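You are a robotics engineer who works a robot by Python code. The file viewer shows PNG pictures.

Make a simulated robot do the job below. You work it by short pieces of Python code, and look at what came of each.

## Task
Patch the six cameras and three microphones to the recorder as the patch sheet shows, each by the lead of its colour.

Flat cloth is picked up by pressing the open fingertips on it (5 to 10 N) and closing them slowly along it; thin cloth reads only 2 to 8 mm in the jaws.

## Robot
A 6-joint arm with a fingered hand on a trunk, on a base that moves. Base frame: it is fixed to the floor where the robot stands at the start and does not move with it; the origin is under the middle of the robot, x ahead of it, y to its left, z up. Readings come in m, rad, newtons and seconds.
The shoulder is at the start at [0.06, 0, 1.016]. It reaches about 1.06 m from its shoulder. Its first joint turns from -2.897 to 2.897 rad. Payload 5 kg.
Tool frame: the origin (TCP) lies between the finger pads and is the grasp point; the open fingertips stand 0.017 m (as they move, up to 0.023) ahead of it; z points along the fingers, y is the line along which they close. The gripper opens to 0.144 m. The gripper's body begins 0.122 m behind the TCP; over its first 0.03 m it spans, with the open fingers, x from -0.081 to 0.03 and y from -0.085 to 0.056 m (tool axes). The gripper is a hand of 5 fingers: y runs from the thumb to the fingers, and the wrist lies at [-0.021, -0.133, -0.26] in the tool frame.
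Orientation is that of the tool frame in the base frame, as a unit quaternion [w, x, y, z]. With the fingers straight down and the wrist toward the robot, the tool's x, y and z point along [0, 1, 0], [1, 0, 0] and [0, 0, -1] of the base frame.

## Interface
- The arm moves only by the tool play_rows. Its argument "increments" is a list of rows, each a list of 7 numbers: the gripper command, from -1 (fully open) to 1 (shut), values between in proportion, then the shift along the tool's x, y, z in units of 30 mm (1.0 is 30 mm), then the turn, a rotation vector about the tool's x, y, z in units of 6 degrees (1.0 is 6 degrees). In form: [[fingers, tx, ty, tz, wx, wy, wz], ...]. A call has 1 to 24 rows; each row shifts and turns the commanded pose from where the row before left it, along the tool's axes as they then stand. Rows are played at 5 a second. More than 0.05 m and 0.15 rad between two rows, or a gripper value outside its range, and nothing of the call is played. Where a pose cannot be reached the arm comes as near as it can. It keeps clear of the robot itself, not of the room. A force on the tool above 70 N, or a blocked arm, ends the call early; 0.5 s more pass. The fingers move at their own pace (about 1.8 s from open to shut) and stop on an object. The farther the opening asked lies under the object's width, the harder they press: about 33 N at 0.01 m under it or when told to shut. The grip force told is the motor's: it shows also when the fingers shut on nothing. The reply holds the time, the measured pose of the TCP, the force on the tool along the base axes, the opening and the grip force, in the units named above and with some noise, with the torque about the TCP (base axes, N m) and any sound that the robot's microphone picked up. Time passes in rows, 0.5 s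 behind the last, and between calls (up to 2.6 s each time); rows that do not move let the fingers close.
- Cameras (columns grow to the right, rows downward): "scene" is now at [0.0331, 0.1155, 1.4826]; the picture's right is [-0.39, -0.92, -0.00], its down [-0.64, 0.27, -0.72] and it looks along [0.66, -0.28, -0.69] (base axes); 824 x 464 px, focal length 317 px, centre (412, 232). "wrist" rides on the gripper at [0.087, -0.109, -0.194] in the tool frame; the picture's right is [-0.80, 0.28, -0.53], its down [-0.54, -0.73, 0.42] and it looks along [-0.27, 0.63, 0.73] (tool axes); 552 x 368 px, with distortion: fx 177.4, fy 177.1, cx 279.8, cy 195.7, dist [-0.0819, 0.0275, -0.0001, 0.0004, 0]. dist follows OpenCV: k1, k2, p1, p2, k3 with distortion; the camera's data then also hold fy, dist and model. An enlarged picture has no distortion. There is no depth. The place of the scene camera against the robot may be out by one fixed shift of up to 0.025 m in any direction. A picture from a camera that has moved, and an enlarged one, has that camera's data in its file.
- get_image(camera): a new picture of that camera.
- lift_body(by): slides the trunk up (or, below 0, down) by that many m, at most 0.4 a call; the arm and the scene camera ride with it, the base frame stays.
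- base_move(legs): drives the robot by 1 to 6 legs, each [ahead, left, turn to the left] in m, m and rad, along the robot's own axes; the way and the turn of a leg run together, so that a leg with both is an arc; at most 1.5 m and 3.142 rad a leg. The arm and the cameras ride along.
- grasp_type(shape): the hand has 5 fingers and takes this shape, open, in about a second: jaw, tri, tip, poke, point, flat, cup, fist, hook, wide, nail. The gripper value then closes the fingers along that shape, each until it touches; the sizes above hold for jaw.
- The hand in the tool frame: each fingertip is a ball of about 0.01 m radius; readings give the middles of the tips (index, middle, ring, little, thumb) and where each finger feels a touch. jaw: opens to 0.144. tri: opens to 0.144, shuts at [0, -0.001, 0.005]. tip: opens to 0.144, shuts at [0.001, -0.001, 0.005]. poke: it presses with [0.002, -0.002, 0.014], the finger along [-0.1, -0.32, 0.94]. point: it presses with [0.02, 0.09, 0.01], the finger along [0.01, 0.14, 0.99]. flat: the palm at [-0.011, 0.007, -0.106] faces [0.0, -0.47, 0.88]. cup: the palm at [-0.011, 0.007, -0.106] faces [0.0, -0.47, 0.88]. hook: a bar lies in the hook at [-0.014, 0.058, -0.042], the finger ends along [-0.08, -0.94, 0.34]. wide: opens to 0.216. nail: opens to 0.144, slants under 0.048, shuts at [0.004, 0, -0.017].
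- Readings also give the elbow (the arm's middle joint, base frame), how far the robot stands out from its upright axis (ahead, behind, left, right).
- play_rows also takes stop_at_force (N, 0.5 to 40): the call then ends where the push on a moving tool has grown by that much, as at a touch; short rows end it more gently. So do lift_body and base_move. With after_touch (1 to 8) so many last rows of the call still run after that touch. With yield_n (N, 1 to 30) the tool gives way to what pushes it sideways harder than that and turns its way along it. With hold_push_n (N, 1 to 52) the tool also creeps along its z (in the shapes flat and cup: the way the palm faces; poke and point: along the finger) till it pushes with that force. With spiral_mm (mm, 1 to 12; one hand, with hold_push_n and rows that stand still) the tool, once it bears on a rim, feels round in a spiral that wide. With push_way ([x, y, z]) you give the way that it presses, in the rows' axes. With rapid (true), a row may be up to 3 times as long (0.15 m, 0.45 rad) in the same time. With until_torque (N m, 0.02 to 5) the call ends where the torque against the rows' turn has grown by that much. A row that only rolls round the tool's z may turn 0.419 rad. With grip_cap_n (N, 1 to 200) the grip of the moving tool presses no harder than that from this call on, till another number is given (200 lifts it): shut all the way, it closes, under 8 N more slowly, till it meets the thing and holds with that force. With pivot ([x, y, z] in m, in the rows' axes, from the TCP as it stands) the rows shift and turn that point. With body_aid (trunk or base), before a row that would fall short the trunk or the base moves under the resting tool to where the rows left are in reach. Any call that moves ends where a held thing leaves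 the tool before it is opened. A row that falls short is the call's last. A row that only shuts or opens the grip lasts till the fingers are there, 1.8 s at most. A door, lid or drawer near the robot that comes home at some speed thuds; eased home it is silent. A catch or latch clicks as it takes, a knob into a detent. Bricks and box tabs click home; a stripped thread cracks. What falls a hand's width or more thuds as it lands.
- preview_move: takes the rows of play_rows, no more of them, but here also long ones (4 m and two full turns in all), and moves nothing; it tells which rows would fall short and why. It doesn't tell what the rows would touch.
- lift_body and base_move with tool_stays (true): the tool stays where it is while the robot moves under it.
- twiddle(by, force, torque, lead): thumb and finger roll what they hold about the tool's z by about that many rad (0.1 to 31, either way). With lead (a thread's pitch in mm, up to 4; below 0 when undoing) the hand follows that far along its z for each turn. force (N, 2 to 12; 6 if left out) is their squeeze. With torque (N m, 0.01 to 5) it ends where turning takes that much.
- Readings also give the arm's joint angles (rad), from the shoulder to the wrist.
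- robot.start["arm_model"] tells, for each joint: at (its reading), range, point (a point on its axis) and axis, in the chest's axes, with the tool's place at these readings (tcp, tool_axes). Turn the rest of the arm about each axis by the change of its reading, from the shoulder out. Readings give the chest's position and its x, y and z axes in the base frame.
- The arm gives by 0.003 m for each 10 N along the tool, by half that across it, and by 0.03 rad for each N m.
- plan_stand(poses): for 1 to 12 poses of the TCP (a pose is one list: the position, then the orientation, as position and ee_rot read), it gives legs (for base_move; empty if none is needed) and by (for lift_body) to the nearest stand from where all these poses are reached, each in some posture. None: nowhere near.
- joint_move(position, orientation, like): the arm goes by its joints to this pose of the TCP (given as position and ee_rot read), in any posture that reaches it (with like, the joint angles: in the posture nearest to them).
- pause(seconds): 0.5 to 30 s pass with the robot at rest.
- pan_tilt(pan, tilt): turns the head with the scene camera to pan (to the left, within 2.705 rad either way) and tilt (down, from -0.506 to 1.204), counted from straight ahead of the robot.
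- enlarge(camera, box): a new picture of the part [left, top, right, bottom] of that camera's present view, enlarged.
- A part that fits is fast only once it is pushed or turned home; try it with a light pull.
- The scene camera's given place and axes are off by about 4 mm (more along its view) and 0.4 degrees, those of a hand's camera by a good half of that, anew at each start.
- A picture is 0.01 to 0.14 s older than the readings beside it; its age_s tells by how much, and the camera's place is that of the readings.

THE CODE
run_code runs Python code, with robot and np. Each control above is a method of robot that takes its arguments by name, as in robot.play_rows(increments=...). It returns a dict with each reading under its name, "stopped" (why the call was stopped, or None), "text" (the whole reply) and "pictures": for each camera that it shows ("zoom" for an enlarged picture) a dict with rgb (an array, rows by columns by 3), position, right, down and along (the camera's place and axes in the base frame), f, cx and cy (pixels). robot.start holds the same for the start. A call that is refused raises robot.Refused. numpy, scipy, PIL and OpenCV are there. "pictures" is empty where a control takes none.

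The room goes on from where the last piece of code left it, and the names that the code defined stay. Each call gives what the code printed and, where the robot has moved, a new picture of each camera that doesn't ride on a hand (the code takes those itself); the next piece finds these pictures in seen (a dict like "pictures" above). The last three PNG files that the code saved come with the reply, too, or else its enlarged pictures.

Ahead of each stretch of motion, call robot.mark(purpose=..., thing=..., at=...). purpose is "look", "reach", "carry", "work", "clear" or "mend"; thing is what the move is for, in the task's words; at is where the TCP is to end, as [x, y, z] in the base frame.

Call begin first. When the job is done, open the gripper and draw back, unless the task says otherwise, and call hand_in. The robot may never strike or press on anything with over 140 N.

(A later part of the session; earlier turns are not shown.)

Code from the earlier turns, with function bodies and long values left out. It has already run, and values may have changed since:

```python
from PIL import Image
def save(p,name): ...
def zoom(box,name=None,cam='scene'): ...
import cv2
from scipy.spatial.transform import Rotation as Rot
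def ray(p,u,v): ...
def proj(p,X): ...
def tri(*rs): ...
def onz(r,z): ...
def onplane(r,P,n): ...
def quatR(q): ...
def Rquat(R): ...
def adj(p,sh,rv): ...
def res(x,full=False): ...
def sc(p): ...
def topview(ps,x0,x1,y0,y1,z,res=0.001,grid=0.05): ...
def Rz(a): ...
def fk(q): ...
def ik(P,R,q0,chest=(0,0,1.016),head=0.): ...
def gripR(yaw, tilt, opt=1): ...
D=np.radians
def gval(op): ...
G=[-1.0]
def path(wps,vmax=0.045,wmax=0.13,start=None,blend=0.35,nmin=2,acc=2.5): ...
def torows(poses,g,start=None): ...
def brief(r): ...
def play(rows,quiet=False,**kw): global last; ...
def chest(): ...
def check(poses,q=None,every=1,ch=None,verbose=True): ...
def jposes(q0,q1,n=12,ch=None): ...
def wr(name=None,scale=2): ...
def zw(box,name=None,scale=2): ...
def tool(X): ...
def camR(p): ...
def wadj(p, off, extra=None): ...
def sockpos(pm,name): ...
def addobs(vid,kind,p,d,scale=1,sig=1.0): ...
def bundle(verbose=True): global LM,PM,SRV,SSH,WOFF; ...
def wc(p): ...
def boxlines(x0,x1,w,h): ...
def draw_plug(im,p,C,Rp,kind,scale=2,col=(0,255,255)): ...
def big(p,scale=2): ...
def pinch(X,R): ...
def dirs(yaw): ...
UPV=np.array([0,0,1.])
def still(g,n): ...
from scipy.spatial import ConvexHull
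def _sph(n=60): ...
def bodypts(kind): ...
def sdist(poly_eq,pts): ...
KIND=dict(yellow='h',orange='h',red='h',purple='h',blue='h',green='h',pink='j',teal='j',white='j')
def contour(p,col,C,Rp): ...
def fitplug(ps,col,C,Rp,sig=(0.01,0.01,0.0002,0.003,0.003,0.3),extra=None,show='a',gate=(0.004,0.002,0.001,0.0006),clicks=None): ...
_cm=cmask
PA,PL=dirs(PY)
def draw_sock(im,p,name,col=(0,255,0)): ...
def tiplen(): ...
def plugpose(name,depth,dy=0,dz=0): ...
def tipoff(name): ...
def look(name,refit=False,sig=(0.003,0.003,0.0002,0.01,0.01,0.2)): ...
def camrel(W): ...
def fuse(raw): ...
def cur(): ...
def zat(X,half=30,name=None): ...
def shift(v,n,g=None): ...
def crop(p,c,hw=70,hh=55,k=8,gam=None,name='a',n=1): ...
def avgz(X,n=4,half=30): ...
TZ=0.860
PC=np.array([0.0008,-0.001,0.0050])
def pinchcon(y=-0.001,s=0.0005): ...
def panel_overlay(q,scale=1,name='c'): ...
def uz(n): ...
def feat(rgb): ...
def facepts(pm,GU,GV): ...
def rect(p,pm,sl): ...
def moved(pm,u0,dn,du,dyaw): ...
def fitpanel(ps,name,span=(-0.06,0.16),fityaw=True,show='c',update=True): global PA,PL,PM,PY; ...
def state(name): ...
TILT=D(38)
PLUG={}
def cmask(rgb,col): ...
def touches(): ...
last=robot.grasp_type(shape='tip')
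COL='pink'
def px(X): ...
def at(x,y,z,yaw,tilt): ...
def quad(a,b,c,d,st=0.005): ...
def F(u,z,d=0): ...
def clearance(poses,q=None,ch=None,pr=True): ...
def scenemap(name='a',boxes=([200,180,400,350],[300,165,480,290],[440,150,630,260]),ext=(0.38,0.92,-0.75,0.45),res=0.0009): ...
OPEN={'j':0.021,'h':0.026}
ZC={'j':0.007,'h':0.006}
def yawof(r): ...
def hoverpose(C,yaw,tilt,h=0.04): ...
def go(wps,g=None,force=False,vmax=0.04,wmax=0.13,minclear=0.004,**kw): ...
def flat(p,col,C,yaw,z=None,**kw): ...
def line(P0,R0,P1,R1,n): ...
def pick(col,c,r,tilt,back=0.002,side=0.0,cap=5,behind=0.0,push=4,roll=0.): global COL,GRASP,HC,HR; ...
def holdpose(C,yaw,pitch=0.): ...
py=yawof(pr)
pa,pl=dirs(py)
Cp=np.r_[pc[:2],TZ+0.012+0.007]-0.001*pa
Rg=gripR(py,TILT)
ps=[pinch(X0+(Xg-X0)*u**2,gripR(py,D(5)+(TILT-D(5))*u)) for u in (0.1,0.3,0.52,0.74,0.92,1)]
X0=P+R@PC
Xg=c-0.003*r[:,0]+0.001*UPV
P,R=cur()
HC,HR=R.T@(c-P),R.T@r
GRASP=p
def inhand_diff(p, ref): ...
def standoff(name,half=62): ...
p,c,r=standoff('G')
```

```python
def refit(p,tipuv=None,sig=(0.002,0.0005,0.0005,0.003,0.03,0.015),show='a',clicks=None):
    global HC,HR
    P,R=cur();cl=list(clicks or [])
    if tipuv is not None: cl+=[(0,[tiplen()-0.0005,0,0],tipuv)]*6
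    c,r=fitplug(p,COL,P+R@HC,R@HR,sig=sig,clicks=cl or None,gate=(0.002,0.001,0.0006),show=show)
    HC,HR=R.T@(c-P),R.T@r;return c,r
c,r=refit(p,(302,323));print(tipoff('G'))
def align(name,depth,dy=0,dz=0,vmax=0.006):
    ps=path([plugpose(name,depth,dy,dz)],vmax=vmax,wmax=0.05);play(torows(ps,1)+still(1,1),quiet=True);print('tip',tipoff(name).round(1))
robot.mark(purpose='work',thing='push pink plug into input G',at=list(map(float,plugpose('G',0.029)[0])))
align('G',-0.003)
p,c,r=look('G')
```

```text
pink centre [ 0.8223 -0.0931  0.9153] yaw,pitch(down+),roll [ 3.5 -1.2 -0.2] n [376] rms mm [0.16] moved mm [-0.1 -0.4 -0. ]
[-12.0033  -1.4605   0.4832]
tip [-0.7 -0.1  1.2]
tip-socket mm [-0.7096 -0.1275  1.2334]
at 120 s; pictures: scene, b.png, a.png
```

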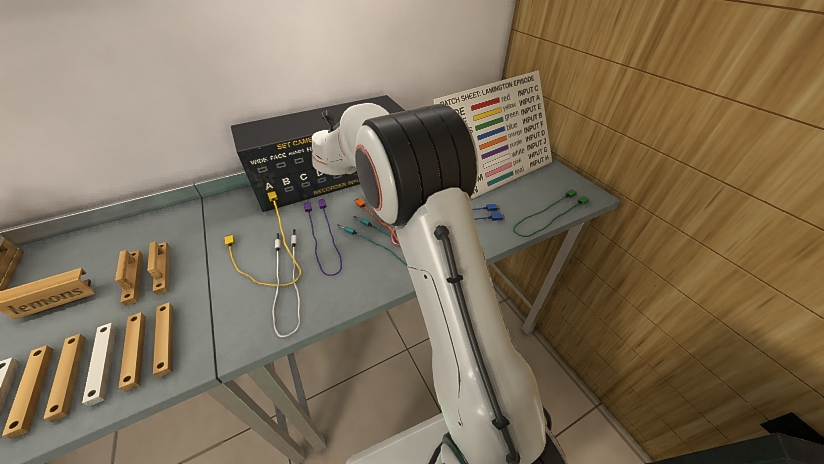

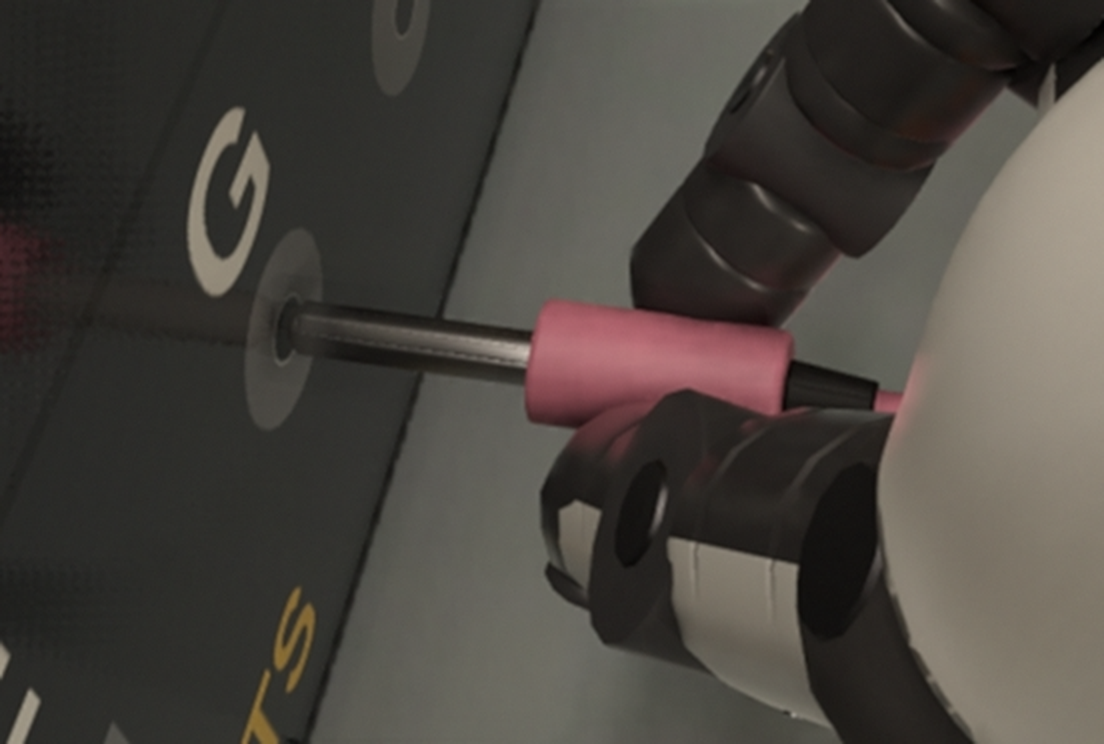

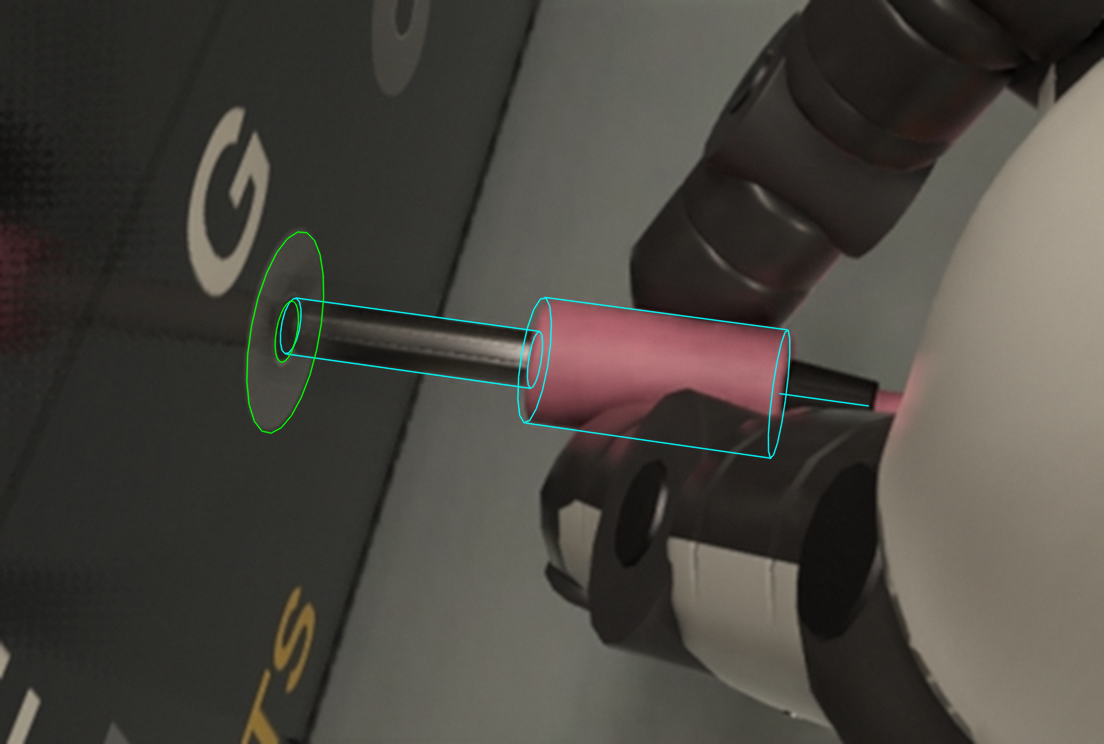

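```python
r_=play(shift(PA*0.003-UPV*0.0006,2)+shift(PA*0.027,12),stop_at_force=4,grip_cap_n=15);state('G');print(tipoff('G'))
p,c,r=look('G')
```

```text
t 122.6 | position [0.8393, -0.0915, 0.9188] | ee_rot [0.001, 0.949, -0.014, 0.314] | ft_force [1.1, -0.3, -0.4] | ft_torque [0.0, -0.01, 0.01] | opening 0.0044 | finger_force 10.9 | joint angles [-0.072, 0.604, 0.0, 1.48, -1.319, 0.96, 2.311]
   > touch: [[0.0009, 0.0061, 0.0052], -, -, -, [0.0005, -0.0084, 0.0067]]
   > joints allow a turn about the tool's z of: [2.269, -1.047]
   > stopped in row 9: the force on the tool changed by as much as was asked; the commanded pose now lies on the row's line, as far along as the tool got
   tips [-0.0001, 0.0136, 0.0063] [0.0013, -0.0159, 0.0056] stopped: stopped in row 9: the force on the tool changed by as much as was asked; the commanded pose now lies on the row's line, as far along as the tool got
pinch-socket [-34.1   0.3  -0.4] F [ 1.1 -0.4 -0.4] T [0.0, -0.01, 0.01] grip 10.9 op 0.0044 tips [-0.0001  0.0136  0.0063] [ 0.0013 -0.0159  0.0056] []
[12.6239  0.0133 -1.0587]
tip-socket mm [12.6239  0.0133 -1.0587]
at 123 s; pictures: scene, b.png, a.png
```

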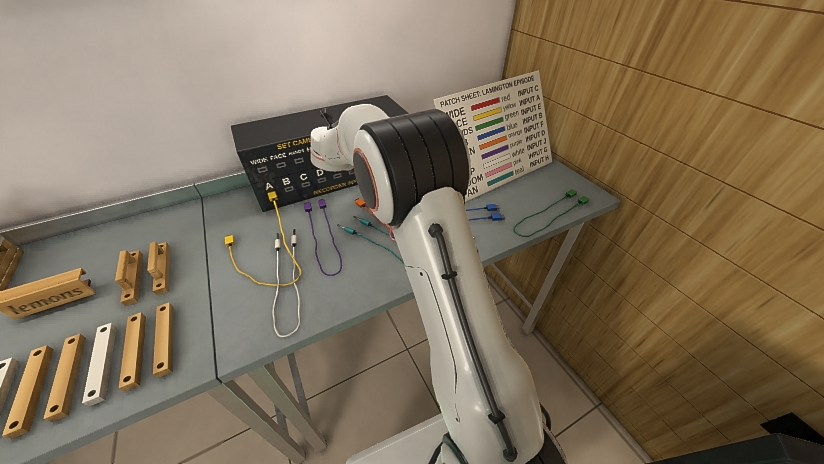

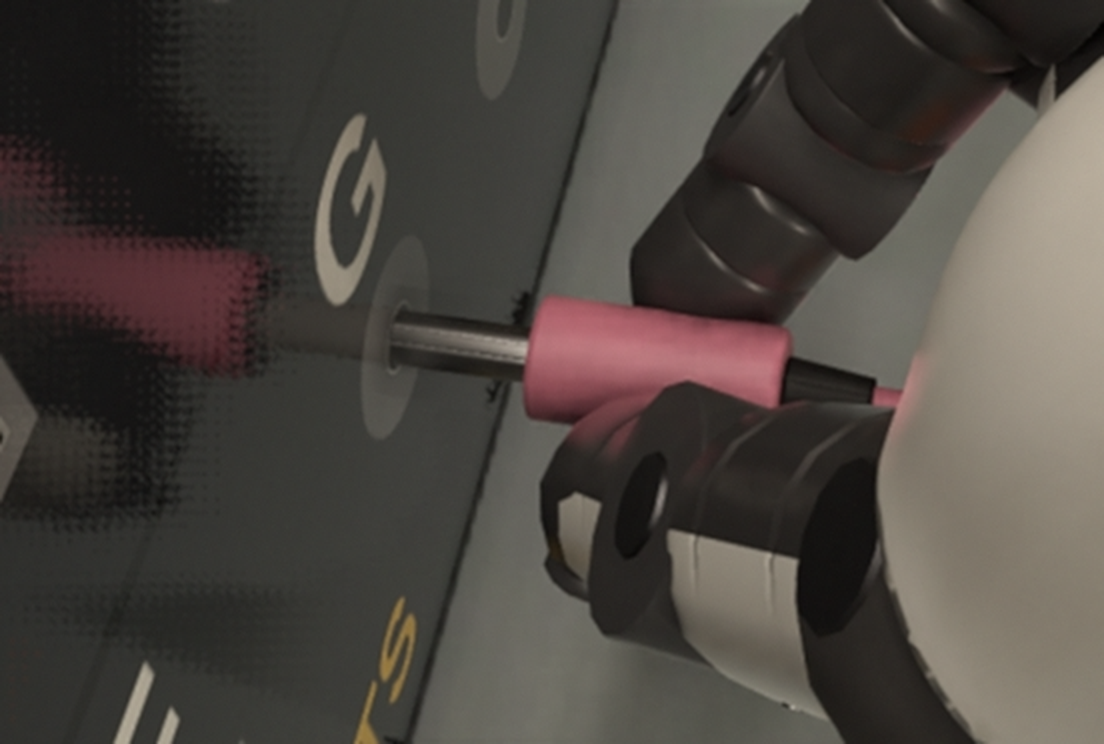

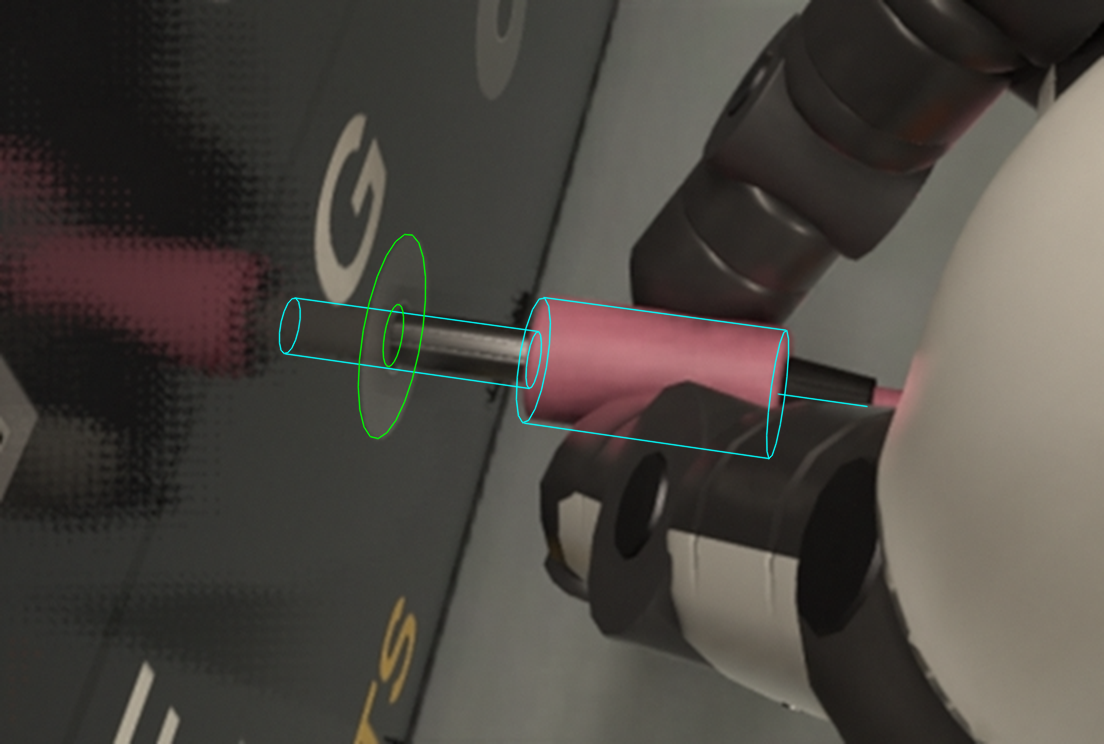

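```python
r_=play(shift(PA*0.024,12),stop_at_force=13,grip_cap_n=18);state('G');print(tipoff('G'))
p=zat(sockpos(PM,'G')-0.012*PA,30,'b')
```

```text
t 124.9 | position [0.8492, -0.0916, 0.9178] | ee_rot [0.002, 0.95, -0.013, 0.312] | ft_force [0.5, -0.4, -0.1] | ft_torque [0.02, -0.02, -0.01] | opening 0.0048 | finger_force 18.4 | joint angles [-0.073, 0.634, 0.0, 1.433, -1.307, 0.976, 2.281]
   > touch: [[0.0007, 0.005, 0.0051], -, -, -, [-0.0002, -0.0078, 0.0062]]
   > joints allow a turn about the tool's z of: [1.571, -1.047]
   > stopped in row 9: the force on the tool changed by as much as was asked; the commanded pose now lies on the row's line, as far along as the tool got
   tips [-0.0001, 0.0136, 0.0063] [0.0001, -0.0148, 0.0036] stopped: stopped in row 9: the force on the tool changed by as much as was asked; the commanded pose now lies on the row's line, as far along as the tool got
pinch-socket [-24.3  -0.6  -1.5] F [ 0.5 -0.4 -0.1] T [0.02, -0.02, -0.01] grip 18.4 op 0.0048 tips [-0.0001  0.0136  0.0063] [ 0.0001 -0.0148  0.0036] []
[22.4607 -0.8572 -2.294 ]
at 125 s; pictures: scene, b.png
```

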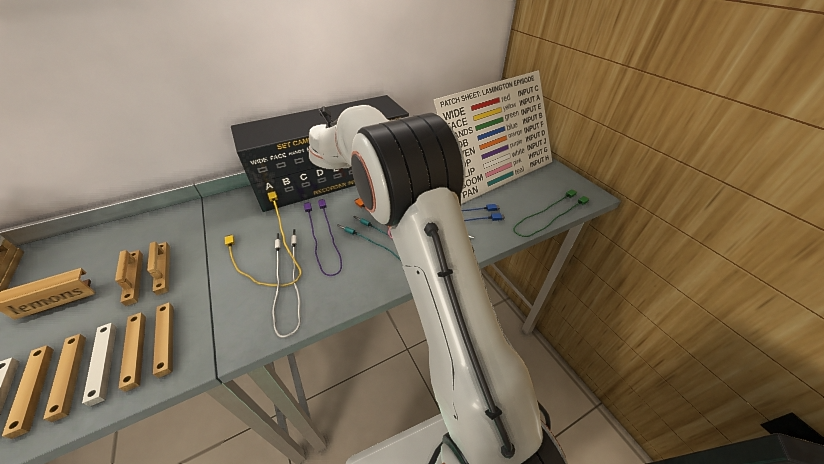

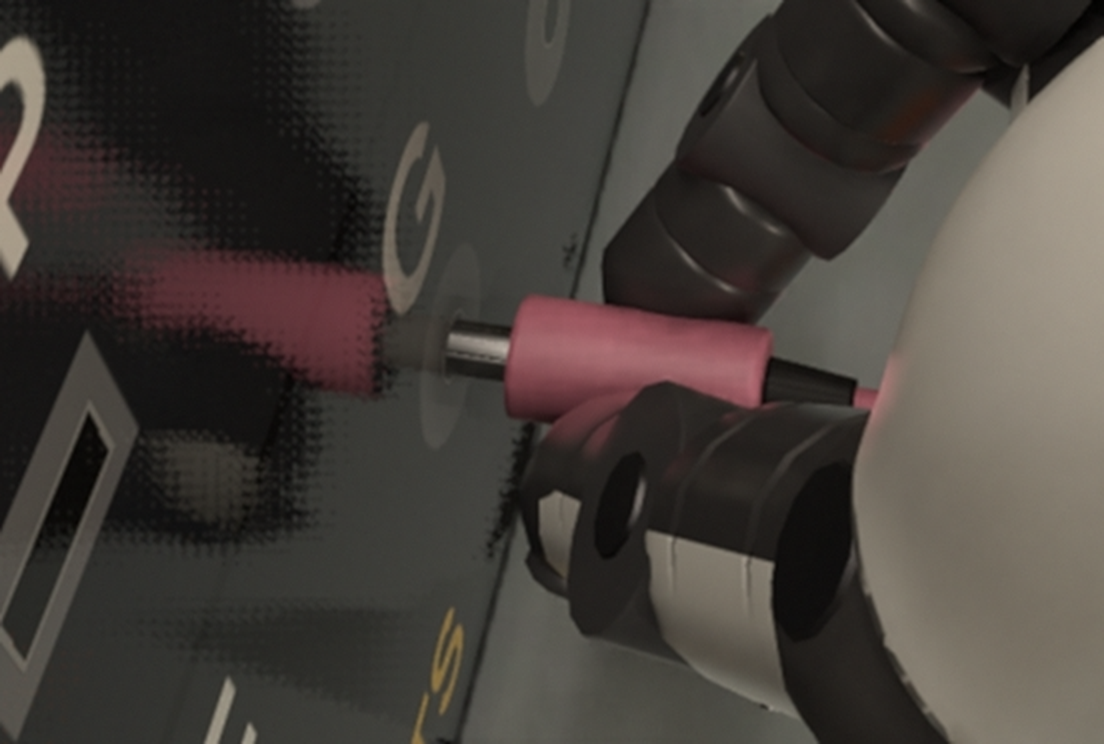

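```python
def snapped(r): return 'snap' in r['text']
r_=play(shift(PA*0.003+UPV*0.0012+PL*0.0004,1),quiet=True);state('G')
for i in range(6):
    r_=play(shift(PA*0.002,1),quiet=True);state('G')
    if -np.array(last['ft_force'])@PA>14 or r_['stopped'] or snapped(r_): break
p=zat(sockpos(PM,'G')-0.012*PA,30,'b')
```

```text
pinch-socket [-23.5   1.    0.6] F [-6.1 -1.  -1.4] T [-0.03, 0.0, 0.02] grip 17.2 op 0.0044 tips [0.0017 0.0138 0.0073] [ 0.0001 -0.0148  0.0036] []
pinch-socket [-24.3   0.5   0. ] F [-9.1 -0.4 -2. ] T [0.02, 0.06, -0.02] grip 17.7 op 0.0034 tips [0.0017 0.0138 0.0073] [-0.0009 -0.0148  0.0036] []
pinch-socket [-21.5   1.6   0.6] F [-9.6  0.5 -1.7] T [-0.01, 0.02, 0.0] grip 17.7 op 0.0034 tips [0.0017 0.0138 0.0073] [-0.0009 -0.0148  0.0036] []
pinch-socket [-19.8   0.2   0.8] F [-10.4   1.   -2.3] T [-0.02, 0.05, 0.0] grip 18.4 op 0.0033 tips [0.0017 0.0138 0.0073] [-0.0009 -0.0148  0.0036] []
pinch-socket [-17.1  -0.5   0.5] F [-9.8  0.1 -0.1] T [0.01, 0.02, -0.06] grip 18.2 op 0.0033 tips [0.0017 0.0138 0.0073] [-0.0009 -0.0148  0.0036] []
pinch-socket [-15.8   0.6   0.7] F [-9.9  1.1 -0.7] T [0.0, 0.04, -0.03] grip 18.6 op 0.0035 tips [0.0017 0.0138 0.0073] [-0.0005 -0.0154  0.0051] ['heard: snap']
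at 129 s; pictures: scene, b.png
```

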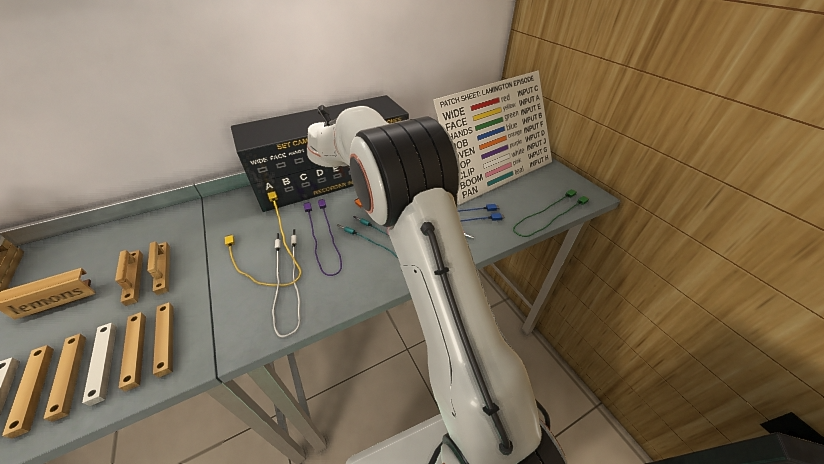

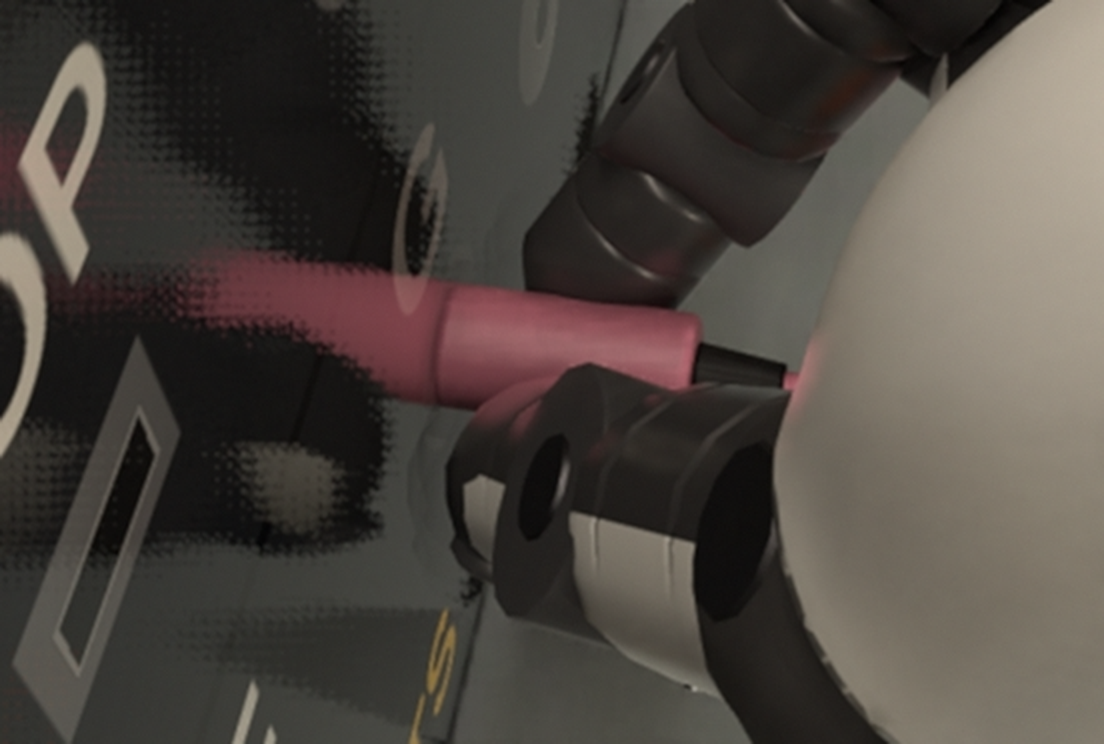

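```python
def axial(): return float(np.array(last['ft_force'])@PA)
def pullcheck(name):
    P0_=cur()[0];d=max(0,-axial())/1900+0.0012
    play(shift(-PA*d,2),quiet=True);state(name)
    for i in range(3):
        if axial()>1.8: break
        play(shift(-PA*0.001,1),quiet=True);state(name)
    return axial()>1.8
print(pullcheck('G'))
p=zat(sockpos(PM,'G')-0.012*PA,30,'b')
robot.mark(purpose='clear',thing='pink plug in input G',at=list(map(float,sockpos(PM,'G')-0.06*PA+0.06*UPV)))
r_=play(shift(PA*0.001,1,gval(0.021))+still(gval(0.021),1))
fitpanel(zat(sockpos(PM,'G')+0.04*UPV-0.025*PL,62),'G',span=(-0.07,0.14),show=None,update=False)
```

```text
pinch-socket [-16.7   0.1   0.6] F [ 2.6 -1.2 -2.5] T [0.01, -0.02, 0.02] grip 17.7 op 0.0035 tips [0.0017 0.0138 0.0073] [ 0.0017 -0.0152  0.0039] []
True
t 130.2 | position [0.8571, -0.0898, 0.9208] | ee_rot [0.003, 0.949, -0.009, 0.316] | ft_force [0.3, -0.7, -0.2] | ft_torque [-0.01, 0.0, 0.05] | opening 0.011 | finger_force 0.0 | joint angles [-0.073, 0.648, 0.0, 1.407, -1.307, 0.976, 2.271]
   > joints allow a turn about the tool's z of: [1.396, -1.047]
   tips [0.001, 0.0175, 0.0073] [0.001, -0.0194, 0.0043] stopped: None
panel fit at G back 0.9 left 0.4 mm, yaw 4.80 deg, corr 0.66
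at 130 s; pictures: scene, b.png
```

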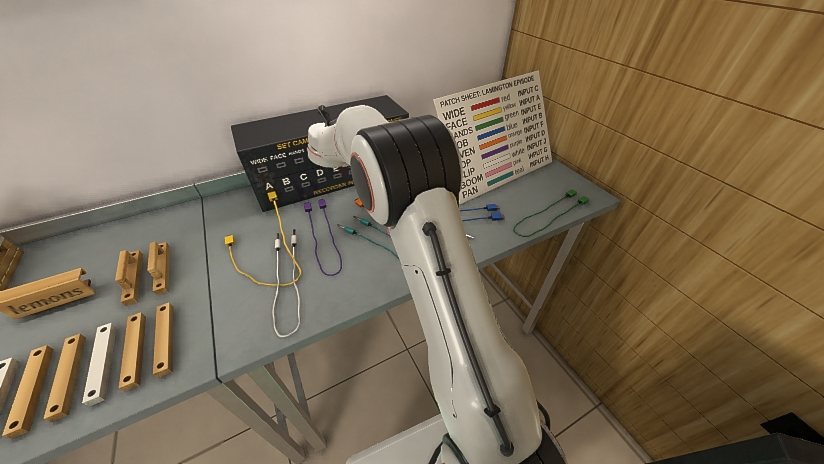

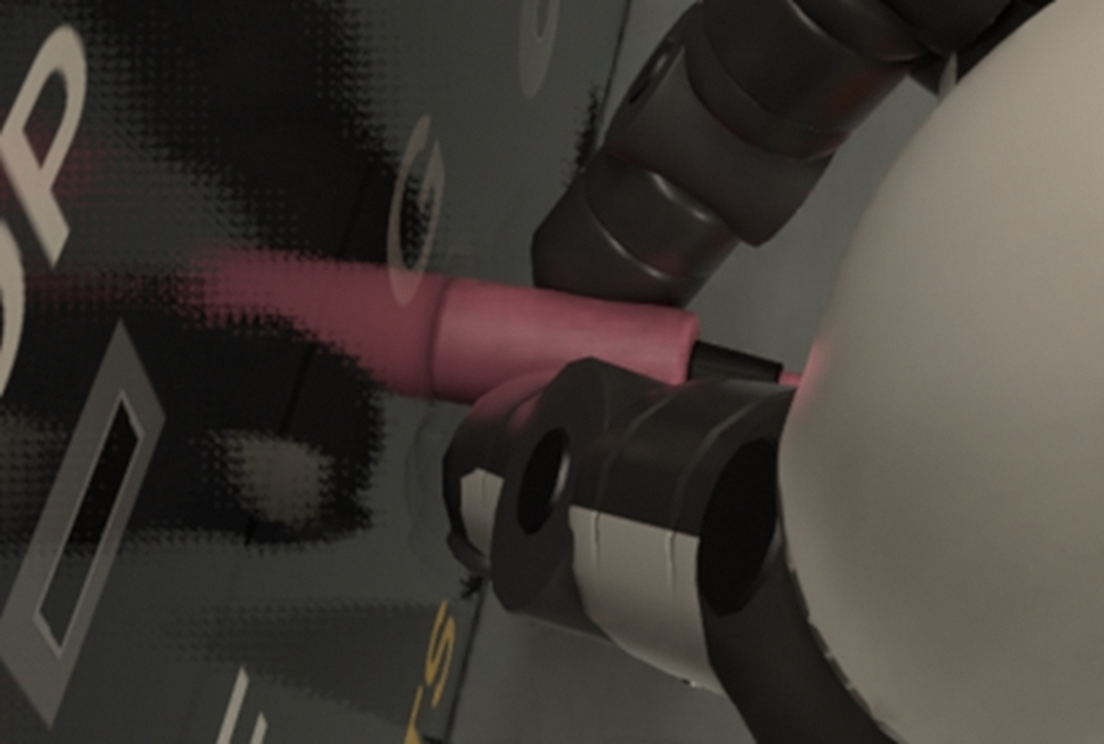

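```python
P,R=cur();C=np.array([0.678,0.040,TZ+0.007]);yaw=D(37)
robot.mark(purpose='reach',thing='teal lead, first plug',at=list(map(float,C+[0,0,0.01])))
go([(P-0.03*PA+0.045*UPV,R),at(0.74,-0.01,0.95,22,15),hoverpose(C,yaw,D(3))],g=gval(0.021))
p=zat(C+0.008*dirs(yaw)[0],42);c,r=flat(p,'teal',C,yaw)
W=wr('b')
```

```text
ikerr 0.0000 maxdj 0.15 q [-0.25  0.27  0.    1.82 -1.05  1.04  1.37] j2min 0.27 {'panel': (0.014, 'ttip', 0)}
t 132.9 | position [0.6625, 0.0442, 0.9156] | ee_rot [-0.008, 0.949, 0.314, 0.025] | ft_force [-0.1, -0.3, 0.0] | ft_torque [0.0, 0.01, 0.03] | opening 0.0213 | finger_force 0.1 | joint angles [-0.255, 0.276, 0.0, 1.815, -1.049, 1.044, 1.375]
   > joints allow a turn about the tool's z of: [2.967, -0.698]
   tips [0.0014, 0.0206, 0.006] [0.0002, -0.022, 0.0052] stopped: None
teal centre [0.673 0.042 0.867] yaw,pitch(down+),roll [35. -0. -0.] n [261] rms mm [0.37] moved mm [-2.8  4.6 -0. ]
at 133 s; pictures: scene, a.png, b.png
```

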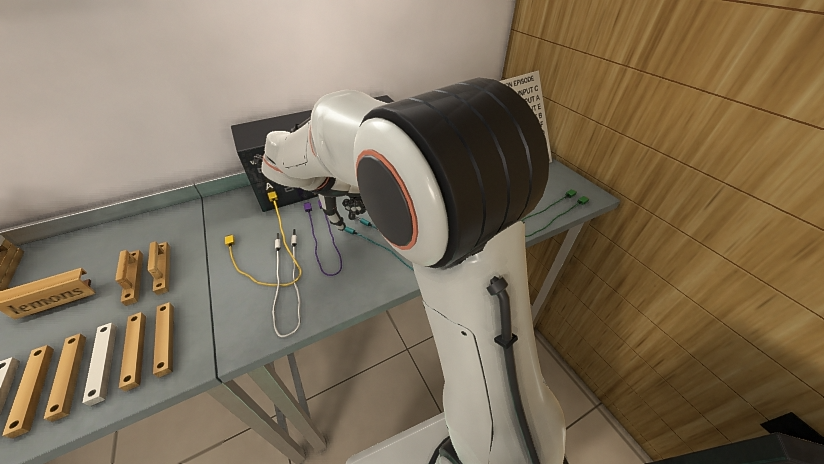

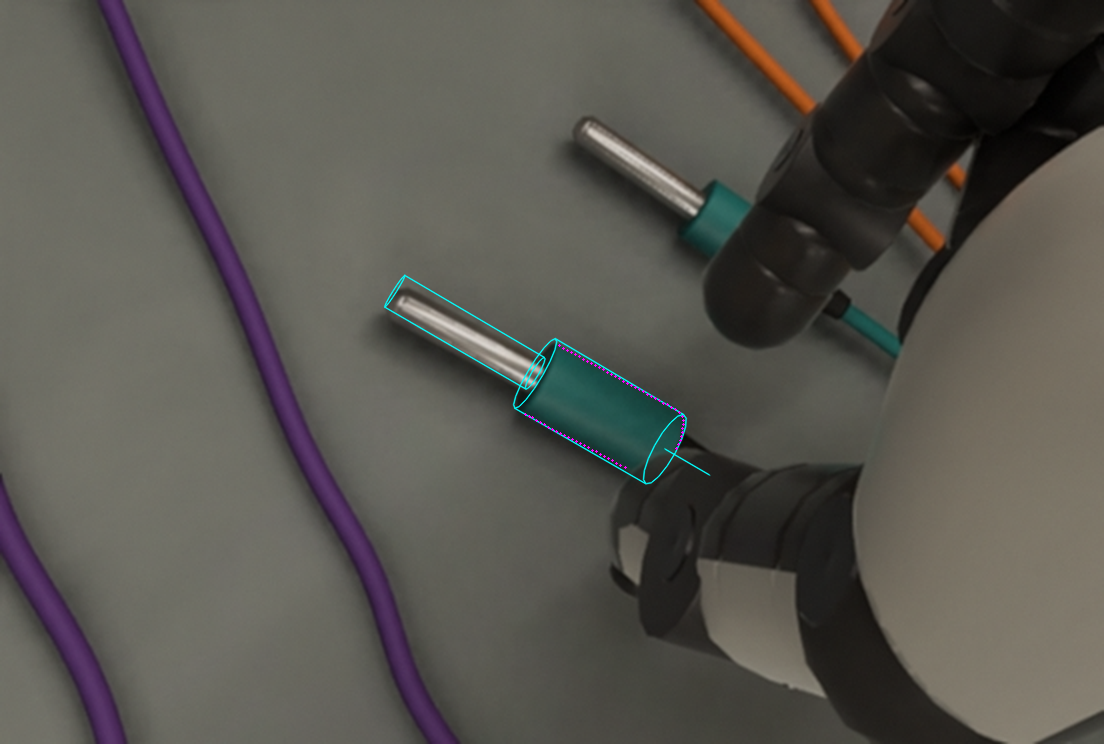

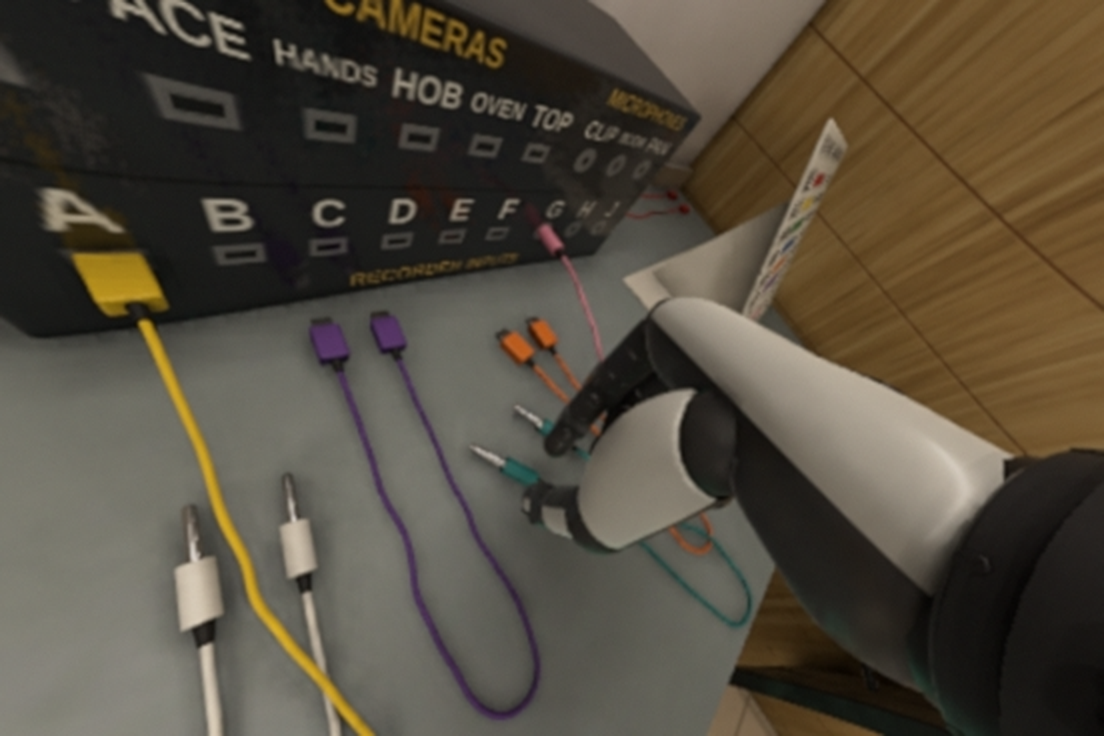

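```python
po=zat(np.array([0.775,-0.04,TZ]),32);PLUG['orR']=flat(po,'orange',PLUG['orR'][0],D(3),show=None);PLUG['orL']=flat(po,'orange',PLUG['orL'][0],D(10),show='c')
def pick(col,c,r,tilt,back=0.002,side=0.0,cap=5,behind=0.0,push=4,roll=0.,yaw=None,op=None):
    global COL,HC,HR,GRASP
    COL=col;yaw=yawof(r) if yaw is None else yaw;a,lf=dirs(yaw);Rg=Rot.from_rotvec(a*roll).as_matrix()@gripR(yaw,tilt)
    ht=0.0122+0.0018*min(1,tilt/D(30))
    Xg=np.r_[c[:2],TZ+ht]-back*a+side*lf
    robot.mark(purpose='reach',thing=col+' plug on the table',at=list(map(float,pinch(Xg,Rg)[0])))
    w=[pinch(Xg+0.016*UPV-behind*a,Rg),pinch(Xg+0.004*UPV-behind*a*0.8,Rg)]+([pinch(Xg+0.003*UPV,Rg)] if behind else [])
    ps=path(w,vmax=0.014,acc=1.5);clearance(ps)
    play(torows(ps,gval(op or OPEN[KIND[col]])),quiet=True)
    P,R=cur();err=Xg-(P+R@PC);err[2]=0
    if np.linalg.norm(err)<0.0015: err*=0
    r_=play(shift(err-UPV*0.002,1)+shift(-UPV*0.008,4),stop_at_force=3,quiet=True);touches()
    if not r_['stopped']: print('no table touch')
    P,R=cur();hz=(P+R@PC)[2]-TZ;print('   pinch height %.4f'%hz,'xy error',((P+R@PC-Xg)[:2]*1000).round(1))
    if hz>ht+0.0028: raise RuntimeError('stopped too high')
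    way=[float(x) for x in R.T@(-UPV)]
    play(still(1,2),grip_cap_n=cap,hold_push_n=push,push_way=way);touches()
    GRASP=zat(c+a*0.008,32);P,R=cur()
    HC=R.T@(c-P);HC[1]=-0.001;HR=R.T@Rz(yaw);print('   in hand',HC)
    if last['finger_force']<2 or sum(t is not None for t in (last.get('touch') or []))<2: raise RuntimeError('no grip')
def topedestal(ped,lift=0.028,via=None,vmax=0.025,pitch=0.):
    global PED
    pc,pr=ped;py=yawof(pr);pa,pl=dirs(py);P,R=cur()
    Cp=np.r_[pc[:2],TZ+0.012+ZC[KIND[COL]]]-0.0005*pa;PED=(Cp,py)
    robot.mark(purpose='carry',thing=COL+' plug, rested on a flat plug for a deeper grip',at=list(map(float,holdpose(Cp,py)[0])))
    r_=go([(P+lift*UPV,R)]+(via or [])+[holdpose(Cp+0.02*UPV,py,pitch),holdpose(Cp+0.005*UPV,py,pitch)],vmax=vmax);touches()
    if r_['stopped']: raise RuntimeError(r_['stopped'])
    p=zat(Cp,35);P,R=cur();im=big(p);draw_plug(im,p,P+R@HC,R@HR,KIND[COL]);draw_plug(im,p,pc,pr,'h',col=(255,255,0));Image.fromarray(im).save('a.png');print('   over pedestal by mm',((P+R@HC-Cp)*1000).round(1))
    return p
c=c-0.0008*dirs(D(37))[0];r=Rz(D(37))
pick('teal',c,r,D(3))
p=topedestal(PLUG['orL'])
```

```text
orange centre [ 0.7832 -0.0541  0.866 ] yaw,pitch(down+),roll [5.2 0.  0. ] n [208] rms mm [0.09] moved mm [-0.1  4.4  0. ]
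orange centre [ 0.771  -0.0272  0.866 ] yaw,pitch(down+),roll [26.5  0.  -0. ] n [86] rms mm [0.27] moved mm [ 3.3 -4.   0. ]
ikerr 0.0000 maxdj 0.02 q [-0.24  0.34  0.    1.83 -1.07  0.97  1.45] j2min 0.29 {'table': (0.024, 'iDIP', 3)}
   tips [[0.6831, 0.0225, 0.8724], [0.6581, 0.0557, 0.8731]] touch [(4, [0.6593, 0.0634, 0.8606])]
   pinch height 0.0134 xy error [ 0.5 -0.9]
t 136.9 | position [0.6716, 0.0388, 0.8775] | ee_rot [-0.008, 0.948, 0.318, 0.025] | ft_force [0.5, -0.8, 2.8] | ft_torque [-0.01, -0.04, 0.0] | opening 0.0065 | finger_force 4.3 | joint angles [-0.241, 0.342, 0.0, 1.827, -1.075, 0.962, 1.457]
   > mean force: [0.32, -0.51, 3.96]
   > touch: [[0.0029, 0.0087, 0.0109], -, -, -, [0.0, -0.0061, 0.0074]]
   > joints allow a turn about the tool's z of: [2.967, -0.698]
   tips [0.0007, 0.0124, 0.0057] [0.0003, -0.015, 0.0038] stopped: None
   tips [[0.6799, 0.0295, 0.8719], [0.663, 0.0511, 0.8737]] touch [(0, [0.6796, 0.0339, 0.8668]), (4, [0.6682, 0.0439, 0.8701])]
   in hand [ 0.0021 -0.001   0.0105]
ikerr 0.0000 maxdj 0.09 q [-0.12  0.6   0.    1.4  -1.04  1.16  1.29] j2min 0.32 {'panel': (0.059, 'camera', 8), 'table': (0.029, 'iDIP', 0)}
t 139.2 | position [0.7699, -0.0302, 0.8922] | ee_rot [-0.005, 0.972, 0.233, 0.025] | ft_force [-1.0, 0.2, 0.5] | ft_torque [0.0, -0.02, -0.02] | opening 0.006 | finger_force 5.2 | joint angles [-0.119, 0.597, 0.0, 1.401, -1.042, 1.155, 1.292]
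   > touch: [[0.001, 0.0066, 0.008], -, -, -, [-0.0005, -0.0064, 0.0071]]
   > joints allow a turn about the tool's z of: [0.873, -0.873]
   tips [0.0007, 0.0124, 0.0057] [0.0003, -0.015, 0.0038] stopped: None
   tips [[0.7764, -0.0408, 0.8866], [0.7635, -0.0166, 0.8884]] touch [(0, [0.7742, -0.0355, 0.8843]), (4, [0.7669, -0.0246, 0.8851])]
   over pedestal by mm [-0.1 -0.5  3.2]
at 139 s; pictures: scene, c.png, a.png
```

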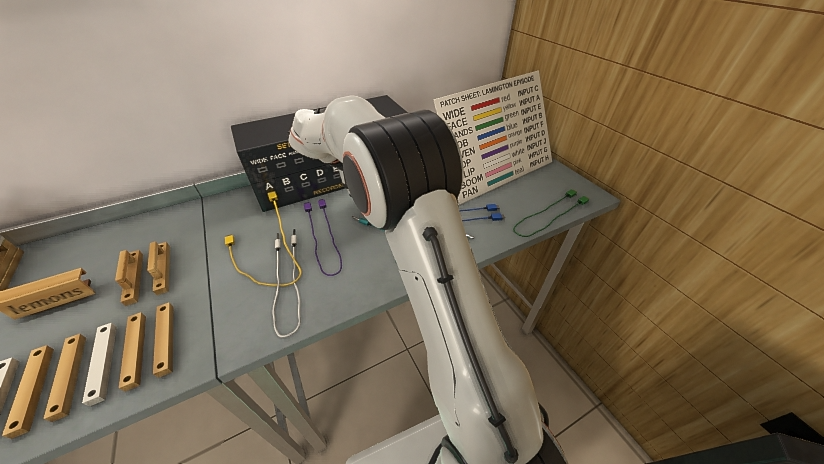

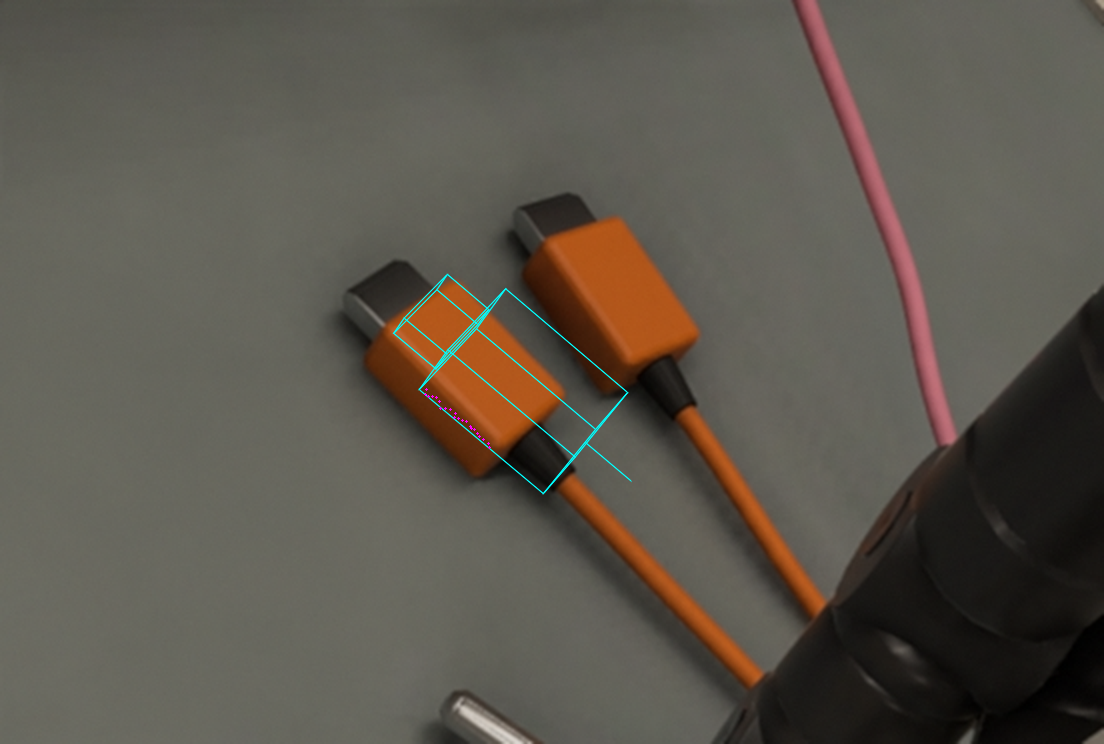

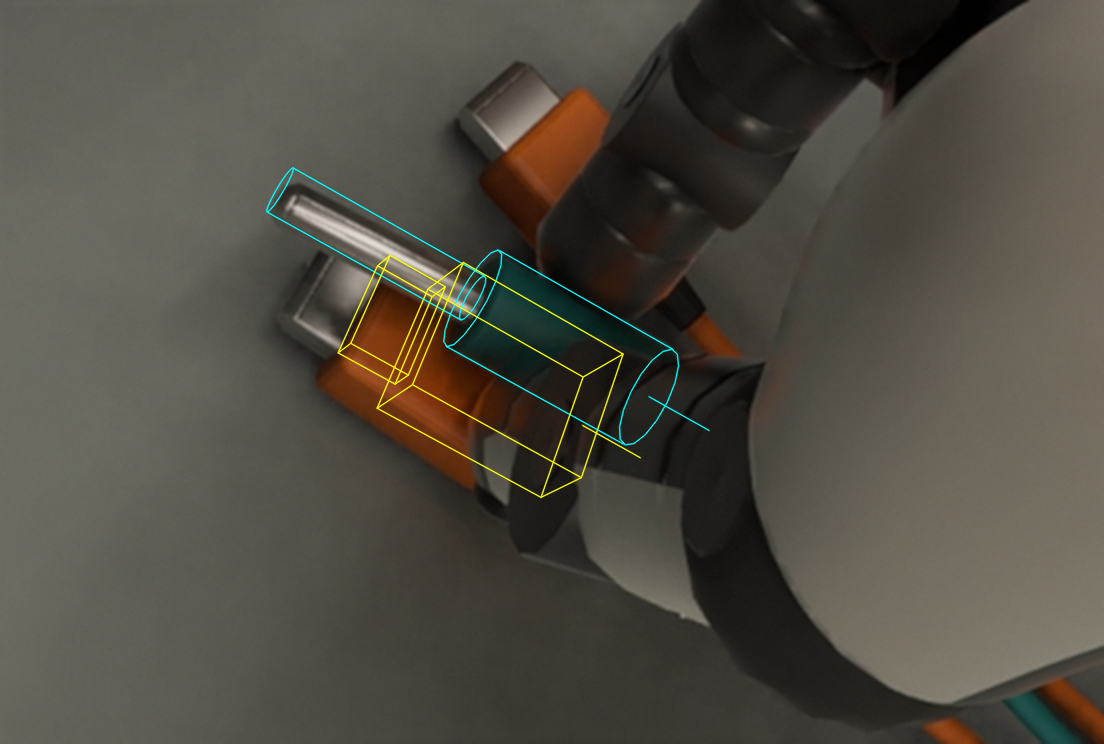

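```python
def coarse(p,col,C,yaw,rad=0.018,dyaw=35):
    m=_cm(p['rgb'],col).astype(np.float32);v=p['rgb'].max(2);hsv=cv2.cvtColor(p['rgb'],cv2.COLOR_RGB2HSV)
    S_=np.where(m>0,1.0,np.where((v<55)&(m==0),-0.1,-0.7)).astype(np.float32);B=bodypts(KIND[col]);best=None
    k=p['f']/((C-p['position'])@p['along']);u0=proj(p,C);pad=int(0.03*k)+int(rad*k)+5
    Sp=cv2.copyMakeBorder(S_,pad,pad,pad,pad,cv2.BORDER_CONSTANT,value=0)
    for dy in np.arange(-dyaw,dyaw+1,4):
        uv=proj(p,B@Rz(yaw+D(dy)).T+C)-u0;h=int(np.abs(uv).max())+2;T=np.zeros((2*h+1,2*h+1),np.float32)
        cv2.fillConvexPoly(T,np.round(uv[ConvexHull(uv).vertices]+h).astype(np.int32),1.0)
        rr=int(rad*k);x0,y0=int(u0[0])+pad-h-rr,int(u0[1])+pad-h-rr
        sub=Sp[max(y0,0):y0+2*(h+rr)+1,max(x0,0):x0+2*(h+rr)+1];res=cv2.matchTemplate(sub,T,cv2.TM_CCORR)/T.sum()
        _,mv,_,ml=cv2.minMaxLoc(res);mv-=0.00002*dy*dy
        if best is None or mv>best[0]: best=(mv,dy,(max(x0,0)+ml[0]+h-pad+0.5,max(y0,0)+ml[1]+h-pad+0.5))
    return onz(ray(p,*best[2]),C[2]),yaw+D(best[1]),best[0]
def find(p,col,C,yaw,z=None,show='a',rad=0.018,dyaw=35):
    C=np.r_[C[:2],(TZ+ZC[KIND[col]]) if z is None else z]
    C2,y2,sc_=coarse(p,col,C,yaw,rad,dyaw);print('   coarse score %.2f moved mm'%sc_,((C2-C)*1000).round(1))
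    return flat(p,col,C2,y2,z=C[2],show=show,gate=(0.002,0.001,0.0006))
PLUG['orL']=find(po,'orange',np.array([0.773,-0.022]),D(15),show='c')
pc,pr=PLUG['orL'];c_,r_=flat(p,'orange',pc,yawof(pr),show='b',gate=(0.002,0.001,0.0006))
```

```text
coarse score 0.99 moved mm [3.1 4.3 0. ]
orange centre [ 0.7761 -0.0173  0.866 ] yaw,pitch(down+),roll [18.7 -0.   0. ] n [266] rms mm [0.23] moved mm [ 0.1  0.3 -0. ]
orange centre [ 0.7752 -0.0175  0.866 ] yaw,pitch(down+),roll [20.3 -0.  -0. ] n [86] rms mm [0.19] moved mm [-1.   0.1  0. ]
at 139 s; pictures: c.png, b.png
```

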